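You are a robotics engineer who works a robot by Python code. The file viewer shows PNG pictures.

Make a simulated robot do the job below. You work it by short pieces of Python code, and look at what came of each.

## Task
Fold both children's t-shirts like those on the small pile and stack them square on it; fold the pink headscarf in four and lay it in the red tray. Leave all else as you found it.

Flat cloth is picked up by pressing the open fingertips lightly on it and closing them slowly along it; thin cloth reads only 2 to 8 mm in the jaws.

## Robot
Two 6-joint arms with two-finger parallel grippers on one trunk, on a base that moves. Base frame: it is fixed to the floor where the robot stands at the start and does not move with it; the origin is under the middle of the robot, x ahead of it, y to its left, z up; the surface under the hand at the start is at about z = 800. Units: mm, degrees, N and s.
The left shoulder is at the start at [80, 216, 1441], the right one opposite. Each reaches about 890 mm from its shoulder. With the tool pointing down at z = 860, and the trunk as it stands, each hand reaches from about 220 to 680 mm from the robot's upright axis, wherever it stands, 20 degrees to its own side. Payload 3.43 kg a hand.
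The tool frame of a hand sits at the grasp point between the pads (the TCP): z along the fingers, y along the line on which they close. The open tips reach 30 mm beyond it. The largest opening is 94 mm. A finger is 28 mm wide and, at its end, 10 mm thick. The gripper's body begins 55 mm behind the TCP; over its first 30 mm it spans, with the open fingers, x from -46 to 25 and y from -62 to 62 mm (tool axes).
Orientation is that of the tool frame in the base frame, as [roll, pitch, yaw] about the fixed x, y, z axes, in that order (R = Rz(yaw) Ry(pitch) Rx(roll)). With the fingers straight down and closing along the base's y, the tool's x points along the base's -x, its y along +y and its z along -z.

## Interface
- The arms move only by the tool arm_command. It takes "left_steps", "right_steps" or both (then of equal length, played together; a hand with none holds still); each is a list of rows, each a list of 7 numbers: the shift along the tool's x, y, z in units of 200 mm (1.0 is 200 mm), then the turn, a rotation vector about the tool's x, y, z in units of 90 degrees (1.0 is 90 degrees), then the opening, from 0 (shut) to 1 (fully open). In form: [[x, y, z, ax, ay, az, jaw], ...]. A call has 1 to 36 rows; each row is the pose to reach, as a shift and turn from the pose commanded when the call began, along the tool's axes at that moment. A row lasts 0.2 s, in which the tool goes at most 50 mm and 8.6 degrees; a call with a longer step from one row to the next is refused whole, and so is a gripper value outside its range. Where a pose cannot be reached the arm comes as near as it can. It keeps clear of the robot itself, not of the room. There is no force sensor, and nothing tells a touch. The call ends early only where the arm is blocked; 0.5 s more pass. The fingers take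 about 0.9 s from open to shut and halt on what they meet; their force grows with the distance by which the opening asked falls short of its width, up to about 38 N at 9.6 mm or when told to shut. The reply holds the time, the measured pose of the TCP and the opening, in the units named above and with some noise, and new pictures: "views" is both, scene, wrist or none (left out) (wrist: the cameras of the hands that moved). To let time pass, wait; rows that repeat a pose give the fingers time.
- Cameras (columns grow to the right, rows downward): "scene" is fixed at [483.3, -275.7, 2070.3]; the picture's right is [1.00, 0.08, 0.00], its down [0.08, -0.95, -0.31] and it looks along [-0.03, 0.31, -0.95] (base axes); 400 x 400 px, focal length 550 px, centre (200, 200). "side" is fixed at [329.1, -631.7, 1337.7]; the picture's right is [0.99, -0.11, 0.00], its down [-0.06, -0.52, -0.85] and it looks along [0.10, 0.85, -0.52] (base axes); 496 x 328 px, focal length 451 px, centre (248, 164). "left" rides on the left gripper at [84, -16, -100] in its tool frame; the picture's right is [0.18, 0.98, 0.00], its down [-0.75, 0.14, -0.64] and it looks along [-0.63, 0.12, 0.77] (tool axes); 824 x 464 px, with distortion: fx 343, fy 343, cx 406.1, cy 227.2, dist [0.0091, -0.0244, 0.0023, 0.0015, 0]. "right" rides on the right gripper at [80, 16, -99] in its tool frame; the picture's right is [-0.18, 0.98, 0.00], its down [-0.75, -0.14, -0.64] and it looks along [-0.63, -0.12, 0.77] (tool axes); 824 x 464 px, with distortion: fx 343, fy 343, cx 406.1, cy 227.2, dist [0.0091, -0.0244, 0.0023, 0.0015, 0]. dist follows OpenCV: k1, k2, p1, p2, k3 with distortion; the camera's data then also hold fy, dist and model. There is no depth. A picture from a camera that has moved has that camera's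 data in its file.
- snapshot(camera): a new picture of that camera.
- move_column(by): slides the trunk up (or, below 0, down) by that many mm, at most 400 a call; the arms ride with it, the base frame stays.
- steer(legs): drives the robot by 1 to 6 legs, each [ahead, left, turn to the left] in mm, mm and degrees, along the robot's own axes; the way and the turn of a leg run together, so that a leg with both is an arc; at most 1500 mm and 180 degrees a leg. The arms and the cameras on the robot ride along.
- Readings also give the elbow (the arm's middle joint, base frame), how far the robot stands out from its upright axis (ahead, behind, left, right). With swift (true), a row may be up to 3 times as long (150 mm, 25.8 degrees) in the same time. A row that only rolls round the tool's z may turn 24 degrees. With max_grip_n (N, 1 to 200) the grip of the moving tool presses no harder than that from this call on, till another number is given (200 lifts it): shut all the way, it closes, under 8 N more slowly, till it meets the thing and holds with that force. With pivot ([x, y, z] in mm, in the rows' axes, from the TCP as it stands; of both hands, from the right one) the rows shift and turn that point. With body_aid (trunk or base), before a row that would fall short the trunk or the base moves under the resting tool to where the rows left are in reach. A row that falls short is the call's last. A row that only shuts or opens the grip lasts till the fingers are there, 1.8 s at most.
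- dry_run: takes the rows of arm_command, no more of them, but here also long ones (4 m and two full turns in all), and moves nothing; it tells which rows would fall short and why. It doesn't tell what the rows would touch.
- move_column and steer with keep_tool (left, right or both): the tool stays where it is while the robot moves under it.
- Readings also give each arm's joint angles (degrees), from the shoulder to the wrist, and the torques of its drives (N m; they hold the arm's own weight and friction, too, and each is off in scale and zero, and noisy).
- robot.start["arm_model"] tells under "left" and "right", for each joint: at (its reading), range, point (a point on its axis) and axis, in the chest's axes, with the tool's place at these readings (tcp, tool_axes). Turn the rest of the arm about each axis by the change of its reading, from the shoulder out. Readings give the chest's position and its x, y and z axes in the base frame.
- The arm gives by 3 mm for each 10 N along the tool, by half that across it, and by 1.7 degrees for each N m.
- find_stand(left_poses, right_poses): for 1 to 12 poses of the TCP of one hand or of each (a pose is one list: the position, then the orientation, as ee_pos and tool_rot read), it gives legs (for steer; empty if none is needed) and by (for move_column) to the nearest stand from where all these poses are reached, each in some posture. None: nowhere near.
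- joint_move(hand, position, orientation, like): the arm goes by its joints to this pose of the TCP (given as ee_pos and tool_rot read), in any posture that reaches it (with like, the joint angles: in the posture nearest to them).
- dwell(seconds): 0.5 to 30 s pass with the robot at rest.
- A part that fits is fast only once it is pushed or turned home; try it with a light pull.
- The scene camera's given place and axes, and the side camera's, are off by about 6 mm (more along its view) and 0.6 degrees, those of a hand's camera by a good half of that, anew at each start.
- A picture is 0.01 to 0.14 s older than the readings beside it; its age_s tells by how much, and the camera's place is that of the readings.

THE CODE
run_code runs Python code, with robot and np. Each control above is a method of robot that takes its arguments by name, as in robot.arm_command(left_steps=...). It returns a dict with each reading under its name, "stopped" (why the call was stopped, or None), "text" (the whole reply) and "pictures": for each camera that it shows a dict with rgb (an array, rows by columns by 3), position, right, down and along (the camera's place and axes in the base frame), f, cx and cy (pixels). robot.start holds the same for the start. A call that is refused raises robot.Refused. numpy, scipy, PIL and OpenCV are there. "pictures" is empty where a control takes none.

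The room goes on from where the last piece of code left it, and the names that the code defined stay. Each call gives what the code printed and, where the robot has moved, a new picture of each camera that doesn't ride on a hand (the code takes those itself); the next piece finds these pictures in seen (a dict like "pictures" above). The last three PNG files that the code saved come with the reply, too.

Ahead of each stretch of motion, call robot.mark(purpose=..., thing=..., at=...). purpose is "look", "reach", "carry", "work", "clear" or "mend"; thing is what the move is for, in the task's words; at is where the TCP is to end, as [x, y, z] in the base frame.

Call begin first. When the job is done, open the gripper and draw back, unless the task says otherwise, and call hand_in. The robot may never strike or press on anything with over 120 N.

Request:
begin()

```text
The code runs in /workdir/runs/start0.
clock: 0.0
left_ee_pos: [459.1, 401.6, 985.4]
left_tool_rot: [180.0, 0.0, 180.0]
left_opening: 93.9
left_joint angles: [26.1, 12.8, 0.0, 101.0, 0.0, -113.8, -26.1]
left_joint torques: [-0.17, 12.72, -0.66, 6.38, 0.01, 0.04, -0.06]
left_elbow: [185.0, 267.0, 1096.0]
right_ee_pos: [528.1, -57.5, 954.6]
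right_tool_rot: [-180.0, 0.0, 180.0]
right_opening: 93.9
right_joint angles: [-19.5, 20.0, 0.0, 85.0, 0.0, -105.0, 19.4]
right_joint torques: [-0.22, 10.9, 0.33, 6.16, -0.06, 0.01, -0.08]
right_elbow: [230.0, -163.0, 1113.0]
trunk travel left (down, up): [-773.0, 67.0]
robot x, y, heading: [0.1, 0.1, -0.0]
stands out: [580.0, 330.0, 460.0, 300.0]
chest position: [0.3, 0.1, 1441.2]
chest axes: [[1.0, 0.0, -0.0002], [0.0, 1.0, -0.0001], [0.0002, 0.0001, 1.0]]
at 0 s; pictures: scene, side
```

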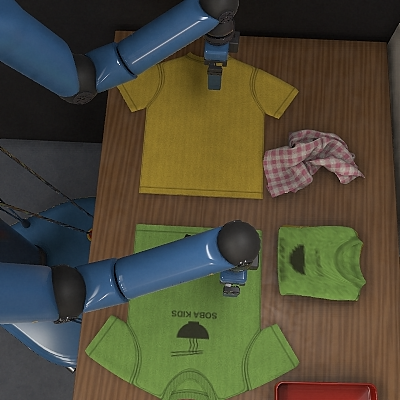

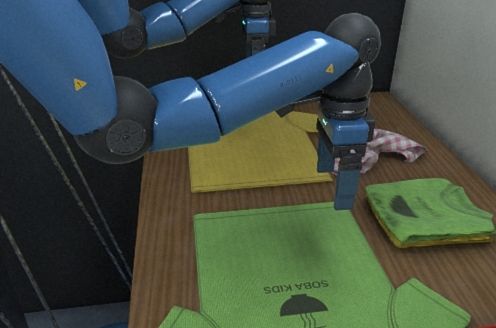

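```python
from PIL import Image
import cv2, json
print(robot.start.keys())
print(robot.start['text'])
print(json.dumps(robot.start['arm_model'],default=lambda o:np.asarray(o).tolist()))
P={}
for c in ['scene','side','left','right']:
    r=robot.snapshot(camera=c)
    P[c]=r['pictures'][c]
    print(c,{k:v for k,v in P[c].items() if k!='rgb'})
def save(p,name,s=1,crop=None):
    a=p['rgb'] if isinstance(p,dict) else p
    im=Image.fromarray(np.asarray(a).astype(np.uint8))
    if crop: im=im.crop(crop)
    im=im.resize((int(im.width*s),int(im.height*s)),Image.LANCZOS)
    im.save(name)
save(P['scene'],'scene.png',3)
save(P['left'],'left.png',1.5)
save(P['right'],'right.png',1.5)
```

```text
dict_keys(['stopped', 'text', 'clock', 'left_ee_pos', 'left_tool_rot', 'left_opening', 'left_joint angles', 'left_joint torques', 'left_elbow', 'right_ee_pos', 'right_tool_rot', 'right_opening', 'right_joint angles', 'right_joint torques', 'right_elbow', 'trunk travel left (down, up)', 'robot x, y, heading', 'stands out', 'chest position', 'chest axes', 'pictures', 'arm_model'])
clock: 0.0
left_ee_pos: [459.1, 401.6, 985.4]
left_tool_rot: [180.0, 0.0, 180.0]
left_opening: 93.9
left_joint angles: [26.1, 12.8, 0.0, 101.0, 0.0, -113.8, -26.1]
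left_joint torques: [-0.17, 12.72, -0.66, 6.38, 0.01, 0.04, -0.06]
left_elbow: [185.0, 267.0, 1096.0]
right_ee_pos: [528.1, -57.5, 954.6]
right_tool_rot: [-180.0, 0.0, 180.0]
right_opening: 93.9
right_joint angles: [-19.5, 20.0, 0.0, 85.0, 0.0, -105.0, 19.4]
right_joint torques: [-0.22, 10.9, 0.33, 6.16, -0.06, 0.01, -0.08]
right_elbow: [230.0, -163.0, 1113.0]
trunk travel left (down, up): [-773.0, 67.0]
robot x, y, heading: [0.1, 0.1, -0.0]
stands out: [580.0, 330.0, 460.0, 300.0]
chest position: [0.3, 0.1, 1441.2]
chest axes: [[1.0, 0.0, -0.0002], [0.0, 1.0, -0.0001], [0.0002, 0.0001, 1.0]]
{"left": {"at": [26.12, 12.82, 0.0, 101.02, -0.03, -113.8, -26.09], "range": [[-107.0, 107.0], [-66.0, 124.0], [0.0, 0.0], [2.0, 147.0], [-164.0, 164.0], [-115.0, 115.0], [-172.0, 172.0]], "point": [[79.6, 215.5, 102.1], [79.7, 215.5, 0.2], [101.4, 226.2, -105.8], [184.4, 266.8, -344.9], [281.2, 314.4, -337.7], [458.6, 401.3, -250.4], [458.6, 401.4, -320.4]], "axis": [[-0.0002, -0.0001, 1.0], [0.4403, -0.8979, 0.0], [0.0, 0.0, 0.0], [0.4403, -0.8979, 0.0], [-0.8212, -0.4027, -0.4043], [0.4405, -0.8978, -0.0004], [-0.0007, -0.0008, 1.0]], "slides": [false, false, false, false, false, false, false], "tcp": [458.7, 401.5, -455.4], "tool_axes": [[-1.0, -0.0007, -0.0007], [-0.0007, 1.0, 0.0008], [0.0007, 0.0008, -1.0]]}, "right": {"at": [-19.45, 19.97, 0.0, 85.04, -0.02, -104.97, 19.42], "range": [[-107.0, 107.0], [-66.0, 124.0], [0.0, 0.0], [2.0, 147.0], [-164.0, 164.0], [-115.0, 115.0], [-172.0, 172.0]], "point": [[79.6, -215.7, 102.1], [79.7, -215.7, 0.2], [114.7, -203.4, -102.0], [229.2, -162.9, -327.8], [330.8, -127.0, -337.2], [527.5, -57.6, -281.2], [527.6, -57.6, -351.2]], "axis": [[0.0002, 0.0001, -1.0], [0.333, -0.9429, 0.0], [0.0, 0.0, 0.0], [0.333, -0.9429, 0.0], [0.9107, 0.3216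, 0.2591], [0.3329, -0.943, 0.0004], [0.0009, -0.0001, -1.0]], "slides": [false, false, false, false, false, false, false], "tcp": [527.7, -57.6, -486.2], "tool_axes": [[-1.0, -0.0005, -0.0009], [-0.0005, 1.0, -0.0001], [0.0009, -0.0001, -1.0]]}}
scene {'position': array([ 483.3, -275.7, 2070.3]), 'right': array([0.9964, 0.0848, 0.    ]), 'down': array([ 0.0807, -0.948 , -0.308 ]), 'along': array([-0.0261,  0.3069, -0.9514]), 'f': 549.5, 'cx': 200.0, 'cy': 200.0, 'age_s': 0.023}
side {'position': array([ 329.1, -631.7, 1337.7]), 'right': array([ 0.9935, -0.1142,  0.    ]), 'down': array([-0.0598, -0.52  , -0.8521]), 'along': array([ 0.0973,  0.8465, -0.5234]), 'f': 450.6, 'cx': 248.0, 'cy': 164.0, 'age_s': 0.039}
left {'position': array([ 376.3,  386.3, 1087.5]), 'right': array([-1.835e-01,  9.830e-01, -3.000e-04]), 'down': array([0.7533, 0.1408, 0.6425]), 'along': array([ 0.6316,  0.1177, -0.7663]), 'f': 343.0, 'cx': 406.1, 'cy': 227.2, 'fy': 343.0, 'dist': array([ 0.0091, -0.0244,  0.0023,  0.0015,  0.    ]), 'model': 'radial', 'age_s': 0.039}
right {'position': array([ 448.4,  -41.6, 1053.9]), 'right': array([ 1.844e-01,  9.828e-01, -2.000e-04]), 'down': array([ 0.7531, -0.1412,  0.6425]), 'along': array([ 0.6315, -0.1186, -0.7663]), 'f': 343.0, 'cx': 406.1, 'cy': 227.2, 'fy': 343.0, 'dist': array([ 0.0091, -0.0244,  0.0023,  0.0015,  0.    ]), 'model': 'radial', 'age_s': 0.024}
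at 0 s; pictures: scene.png, left.png, right.png
```

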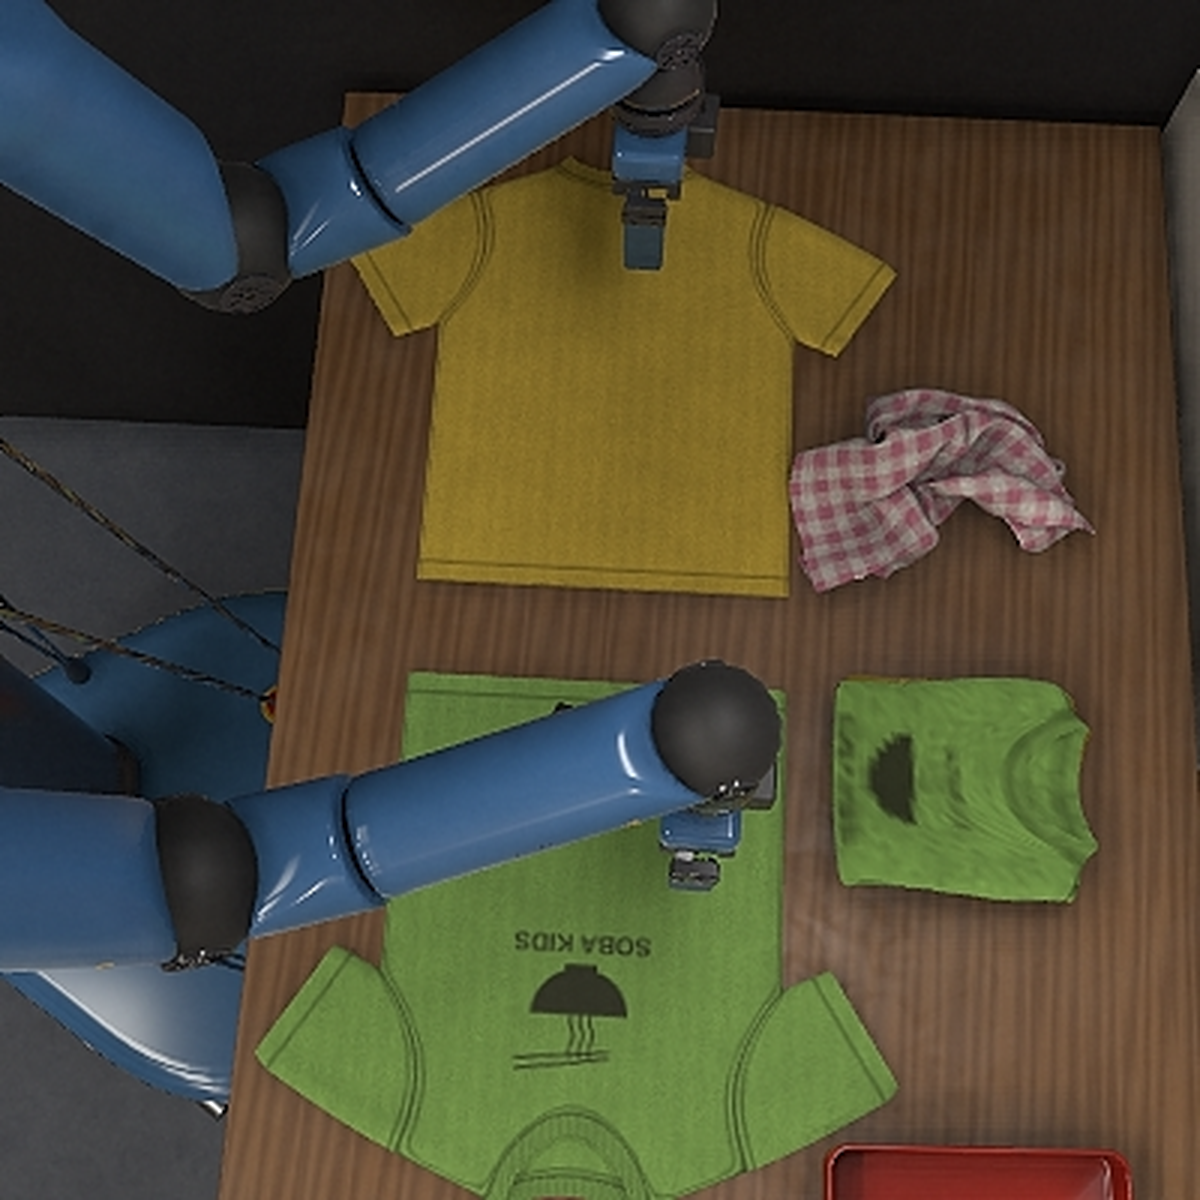

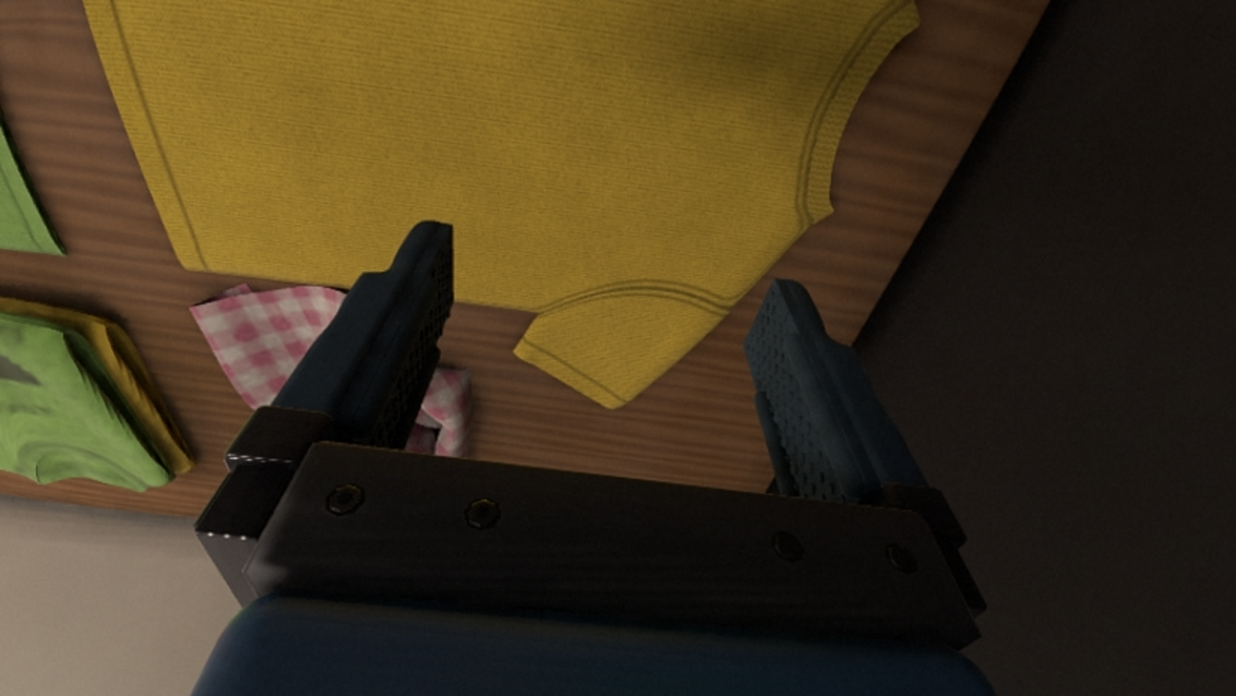

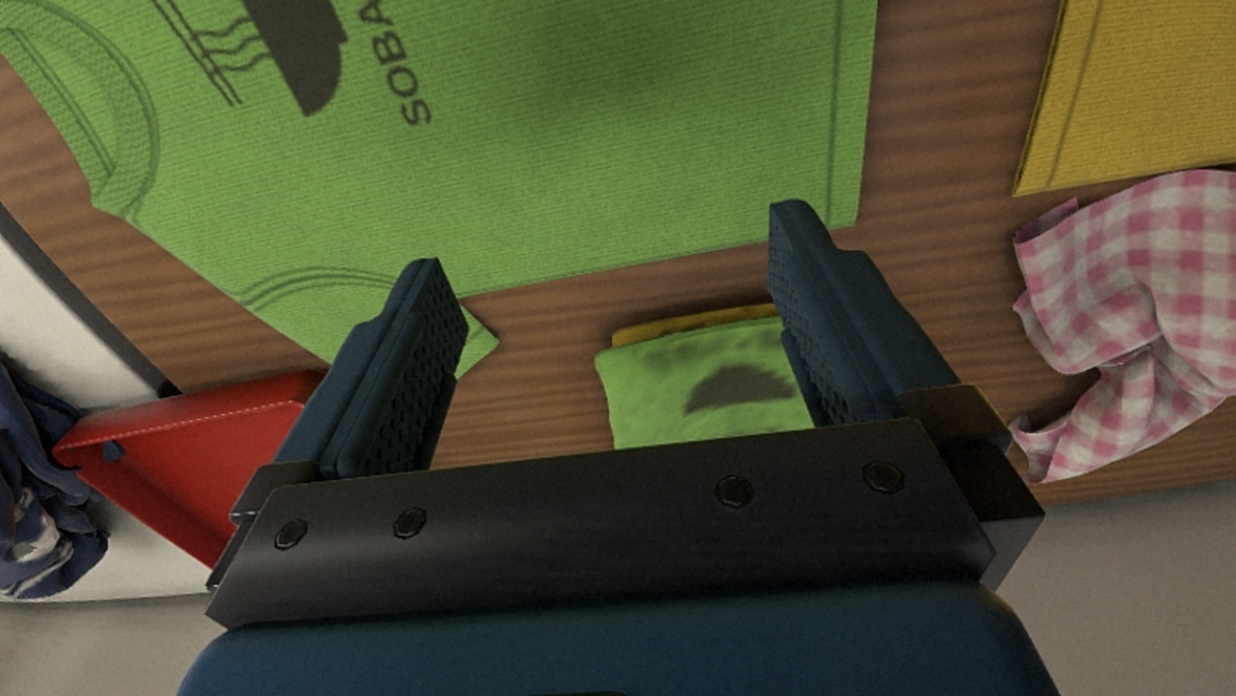

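```python
def snap(c,n=1):
    ps=[robot.snapshot(camera=c)['pictures'][c] for i in range(n)]
    p=dict(ps[-1]); p['rgb']=np.mean([q['rgb'].astype(float) for q in ps],0).astype(np.uint8)
    return p
def proj(p,X):
    X=np.asarray(X,float); d=X-p['position']
    z=d@p['along']; x=d@p['right']/z; y=d@p['down']/z
    if 'dist' in p:
        k1,k2,p1,p2,k3=p['dist']; r2=x*x+y*y
        f=1+k1*r2+k2*r2*r2+k3*r2**3
        xd=x*f+2*p1*x*y+p2*(r2+2*x*x); yd=y*f+p1*(r2+2*y*y)+2*p2*x*y
        bad=(z<=0)|(r2>3.0)
        x=np.where(bad,1e3,xd);y=np.where(bad,1e3,yd)
    return np.stack([p['cx']+p['f']*x,p['cy']+p['f']*y],-1)
def ray(p,u,v):
    x=(u-p['cx'])/p['f'];y=(v-p['cy'])/p['f']
    if 'dist' in p:
        K=np.array([[p['f'],0,p['cx']],[0,p['f'],p['cy']],[0,0,1.]])
        x,y=cv2.undistortPoints(np.array([[[u,v]]],float),K,np.array(p['dist']))[0,0]
    return p['along']+x*p['right']+y*p['down']
def bp(p,u,v,z=800):
    d=ray(p,u,v); return p['position']+d*(z-p['position'][2])/d[2]
def ortho(p,x0=150,x1=1000,y0=-550,y1=700,z=800,s=1.0,grid=50,name=None):
    # image: right = +x, up = +y
    xs=np.arange(x0,x1,1/s); ys=np.arange(y1,y0,-1/s)
    X,Y=np.meshgrid(xs,ys); uv=proj(p,np.stack([X,Y,np.full_like(X,z)],-1)).astype(np.float32)
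    off=0.5 if 'dist' not in p else 0
    im=cv2.remap(np.ascontiguousarray(p['rgb']),uv[...,0]-off,uv[...,1]-off,cv2.INTER_CUBIC)
    if grid:
        ov=im.copy()
        for x in range(int(np.ceil(x0/grid))*grid,x1,grid):
            cv2.line(ov,(int((x-x0)*s),0),(int((x-x0)*s),im.shape[0]),(255,255,255),1)
        for y in range(int(np.ceil(y0/grid))*grid,y1,grid):
            cv2.line(ov,(0,int((y1-y)*s)),(im.shape[1],int((y1-y)*s)),(255,255,255),1)
        im=cv2.addWeighted(im,0.78,ov,0.22,0)
        for x in range(int(np.ceil(x0/grid))*grid,x1,grid):
            cv2.putText(im,str(x),(int((x-x0)*s)-12,12),0,0.38,(0,255,255),1)
        for y in range(int(np.ceil(y0/grid))*grid,y1,grid):
            cv2.putText(im,str(y),(0,int((y1-y)*s)+4),0,0.38,(0,255,255),1)
    if name: Image.fromarray(im).save(name)
    return im
P0={c:snap(c,6) for c in ['scene','side','left','right']}
ortho(P0['scene'],name='o1.png')
ortho(P0['side'],name='o2.png')
save(P0['side'],'side.png',3)
```

```text
at 0 s; pictures: o1.png, o2.png, side.png
```

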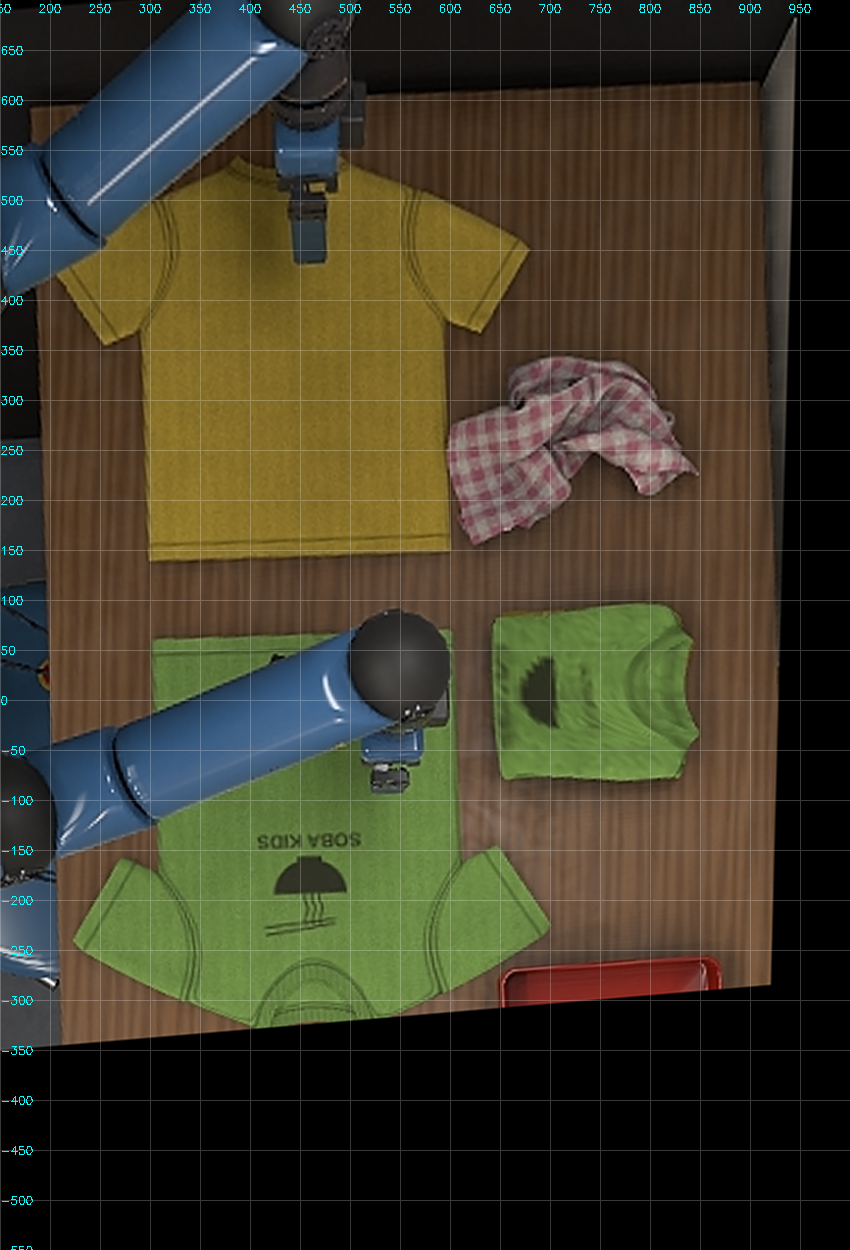

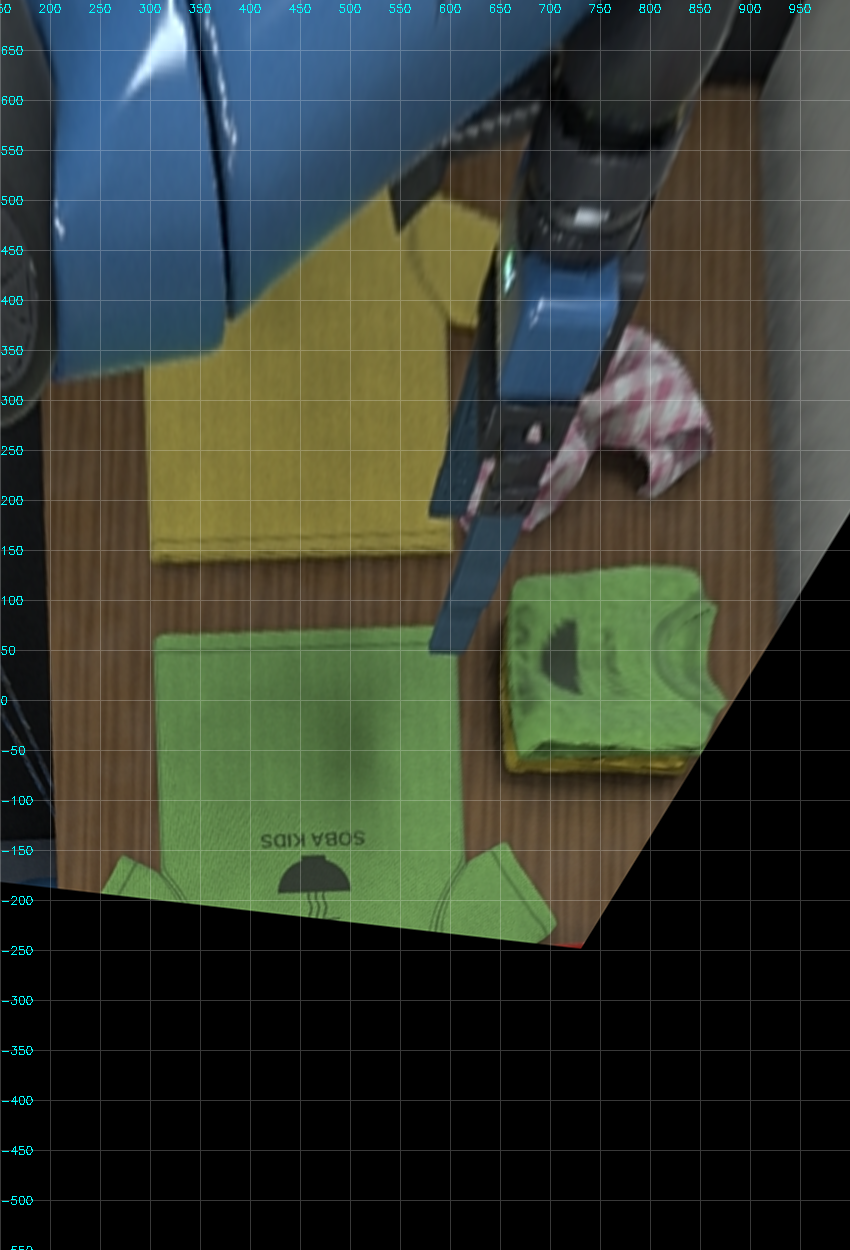

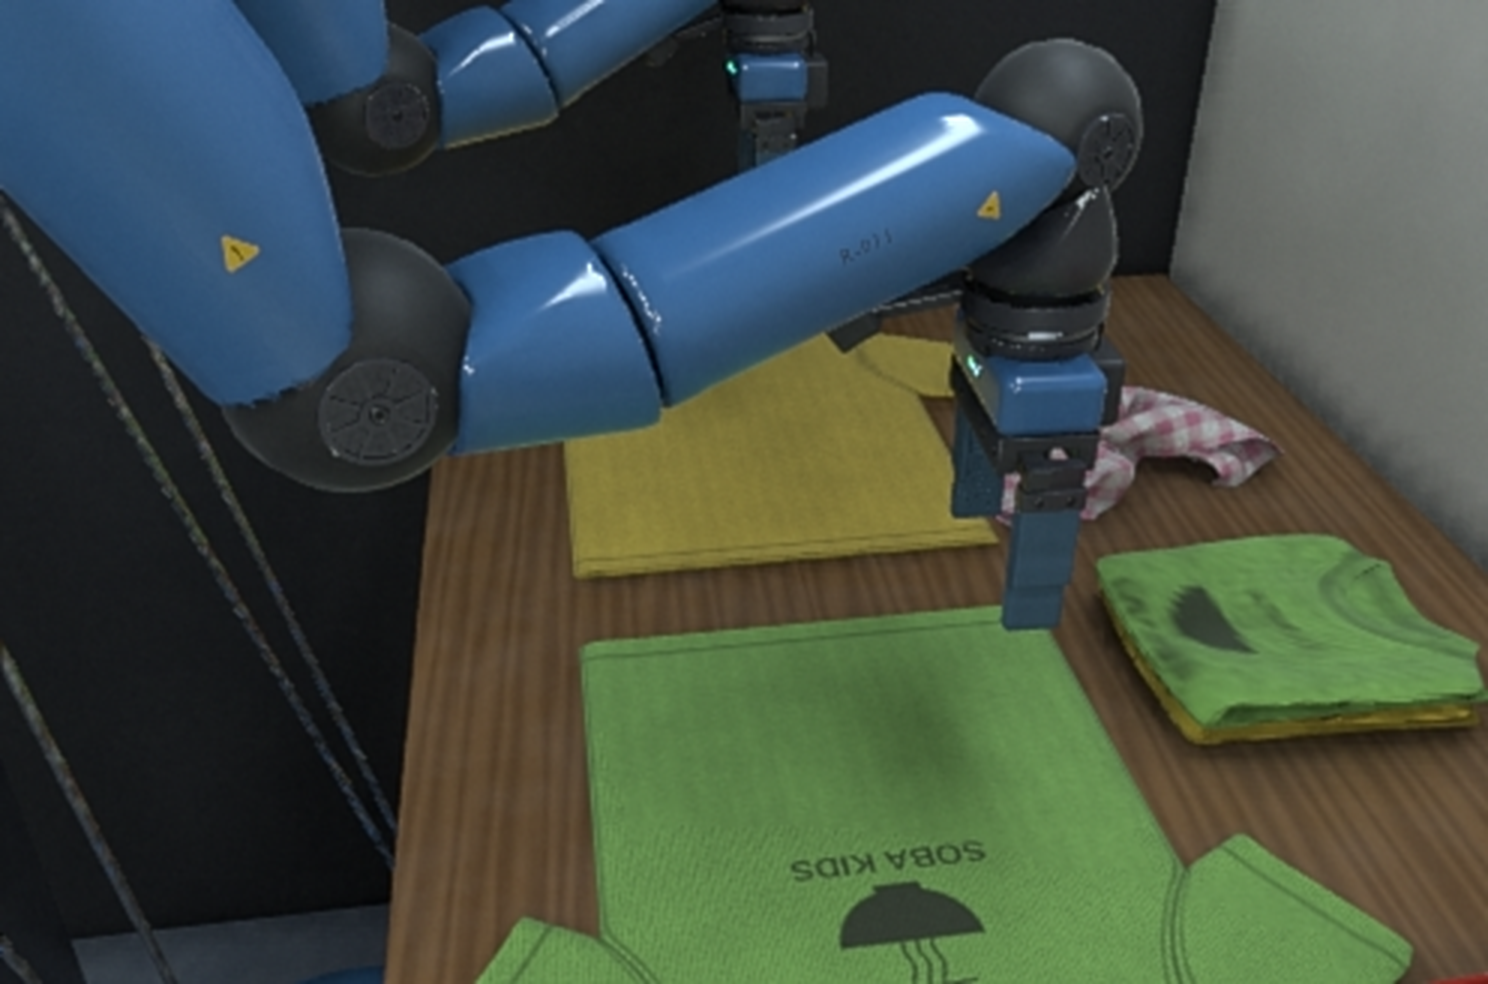

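```python
ortho(P0['left'],name='o1.png',y0=-100,y1=750,s=1.3)
ortho(P0['right'],name='o2.png',y0=-800,y1=400,x1=1100)
a=Image.fromarray(P0['side']['rgb']).crop((350,160,496,270)).resize((146*6,110*6),Image.LANCZOS)
b=Image.fromarray(P0['left']['rgb']).crop((0,180,150,340)).resize((150*4,160*4),Image.LANCZOS)
c=Image.fromarray(P0['scene']['rgb']).crop((255,120,375,310)).resize((120*6,190*6),Image.LANCZOS)
im=Image.new('RGB',(1600,1300));im.paste(a,(0,0));im.paste(b,(0,660));im.paste(c,(880,0));im.save('pile.png')
```

```text
at 0 s; pictures: o1.png, o2.png, pile.png
```

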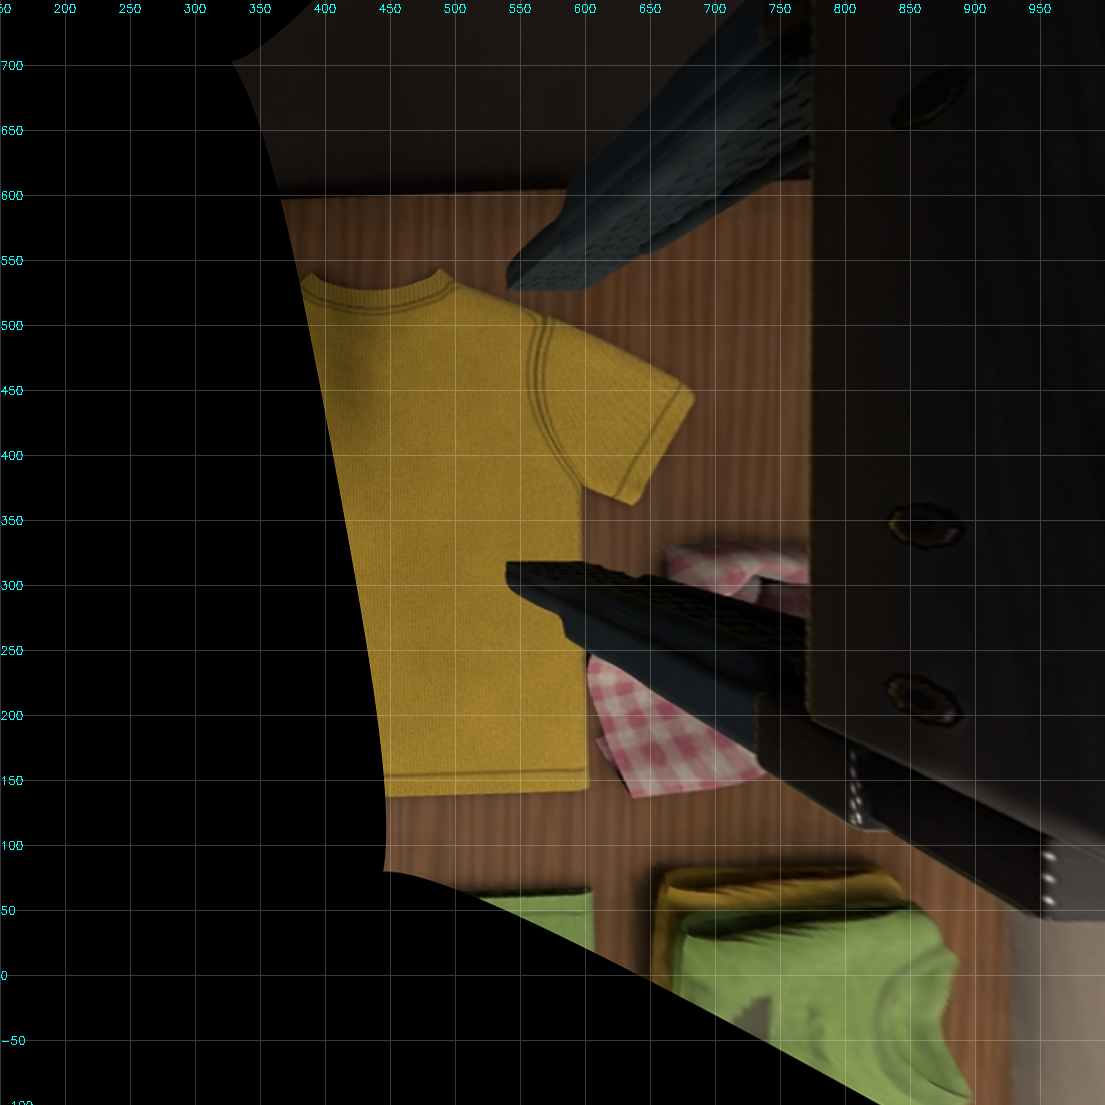

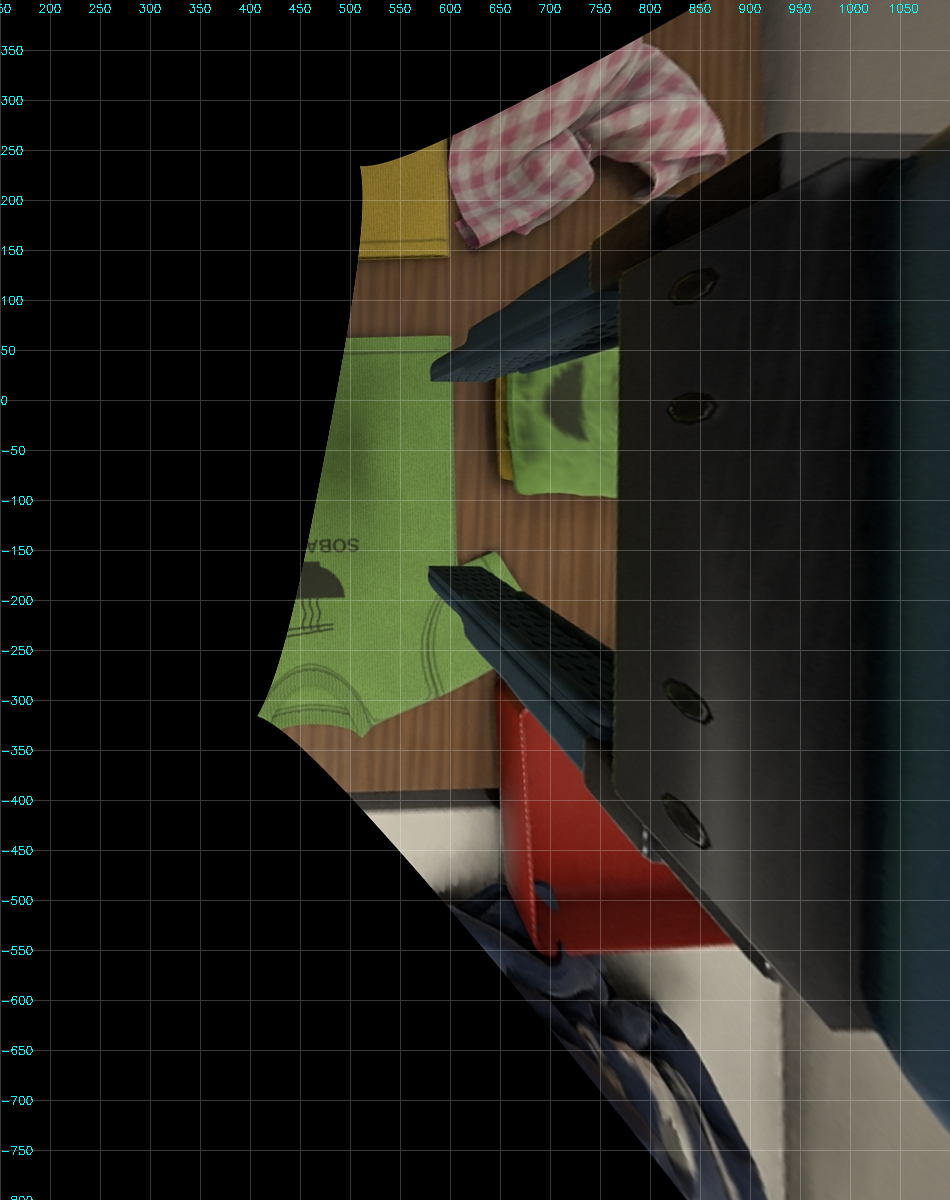

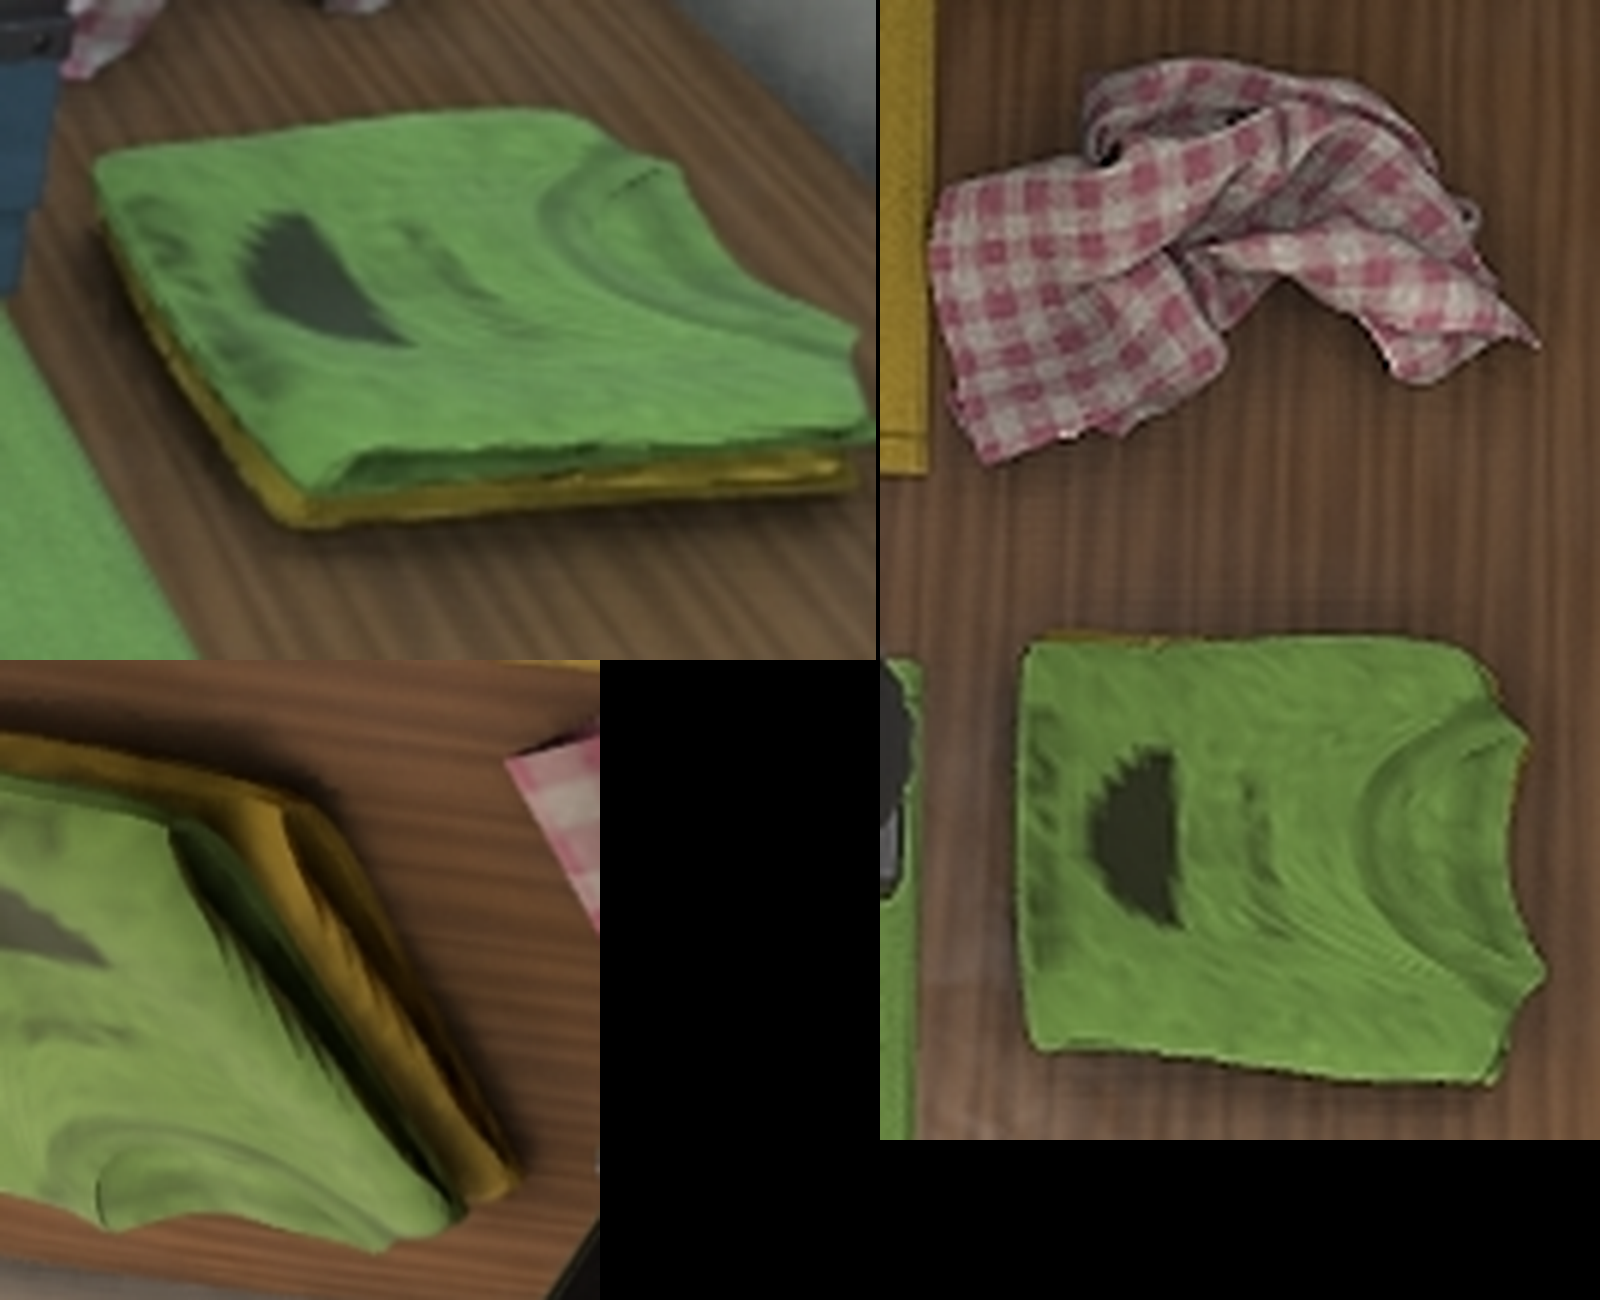

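```python
import time
a=ortho(P0['scene'],x0=-400,x1=500,y0=-500,y1=800,z=0,s=0.7,grid=100)
b=ortho(P0['scene'],x0=-400,x1=500,y0=-500,y1=800,z=250,s=0.7,grid=100)
Image.fromarray(np.hstack([a,b])).save('o1.png')
ims=[ortho(P0[c],x0=560,x1=900,y0=-120,y1=200,z=800,s=2.2,grid=20) for c in ['scene','side','left','right']]
Image.fromarray(np.vstack([np.hstack(ims[:2]),np.hstack(ims[2:])])).save('o2.png')
ims=[ortho(P0[c],x0=560,x1=900,y0=-120,y1=200,z=835,s=2.2,grid=20) for c in ['scene','side','left','right']]
Image.fromarray(np.vstack([np.hstack(ims[:2]),np.hstack(ims[2:])])).save('o3.png')
```

```text
at 0 s; pictures: o1.png, o2.png, o3.png
```

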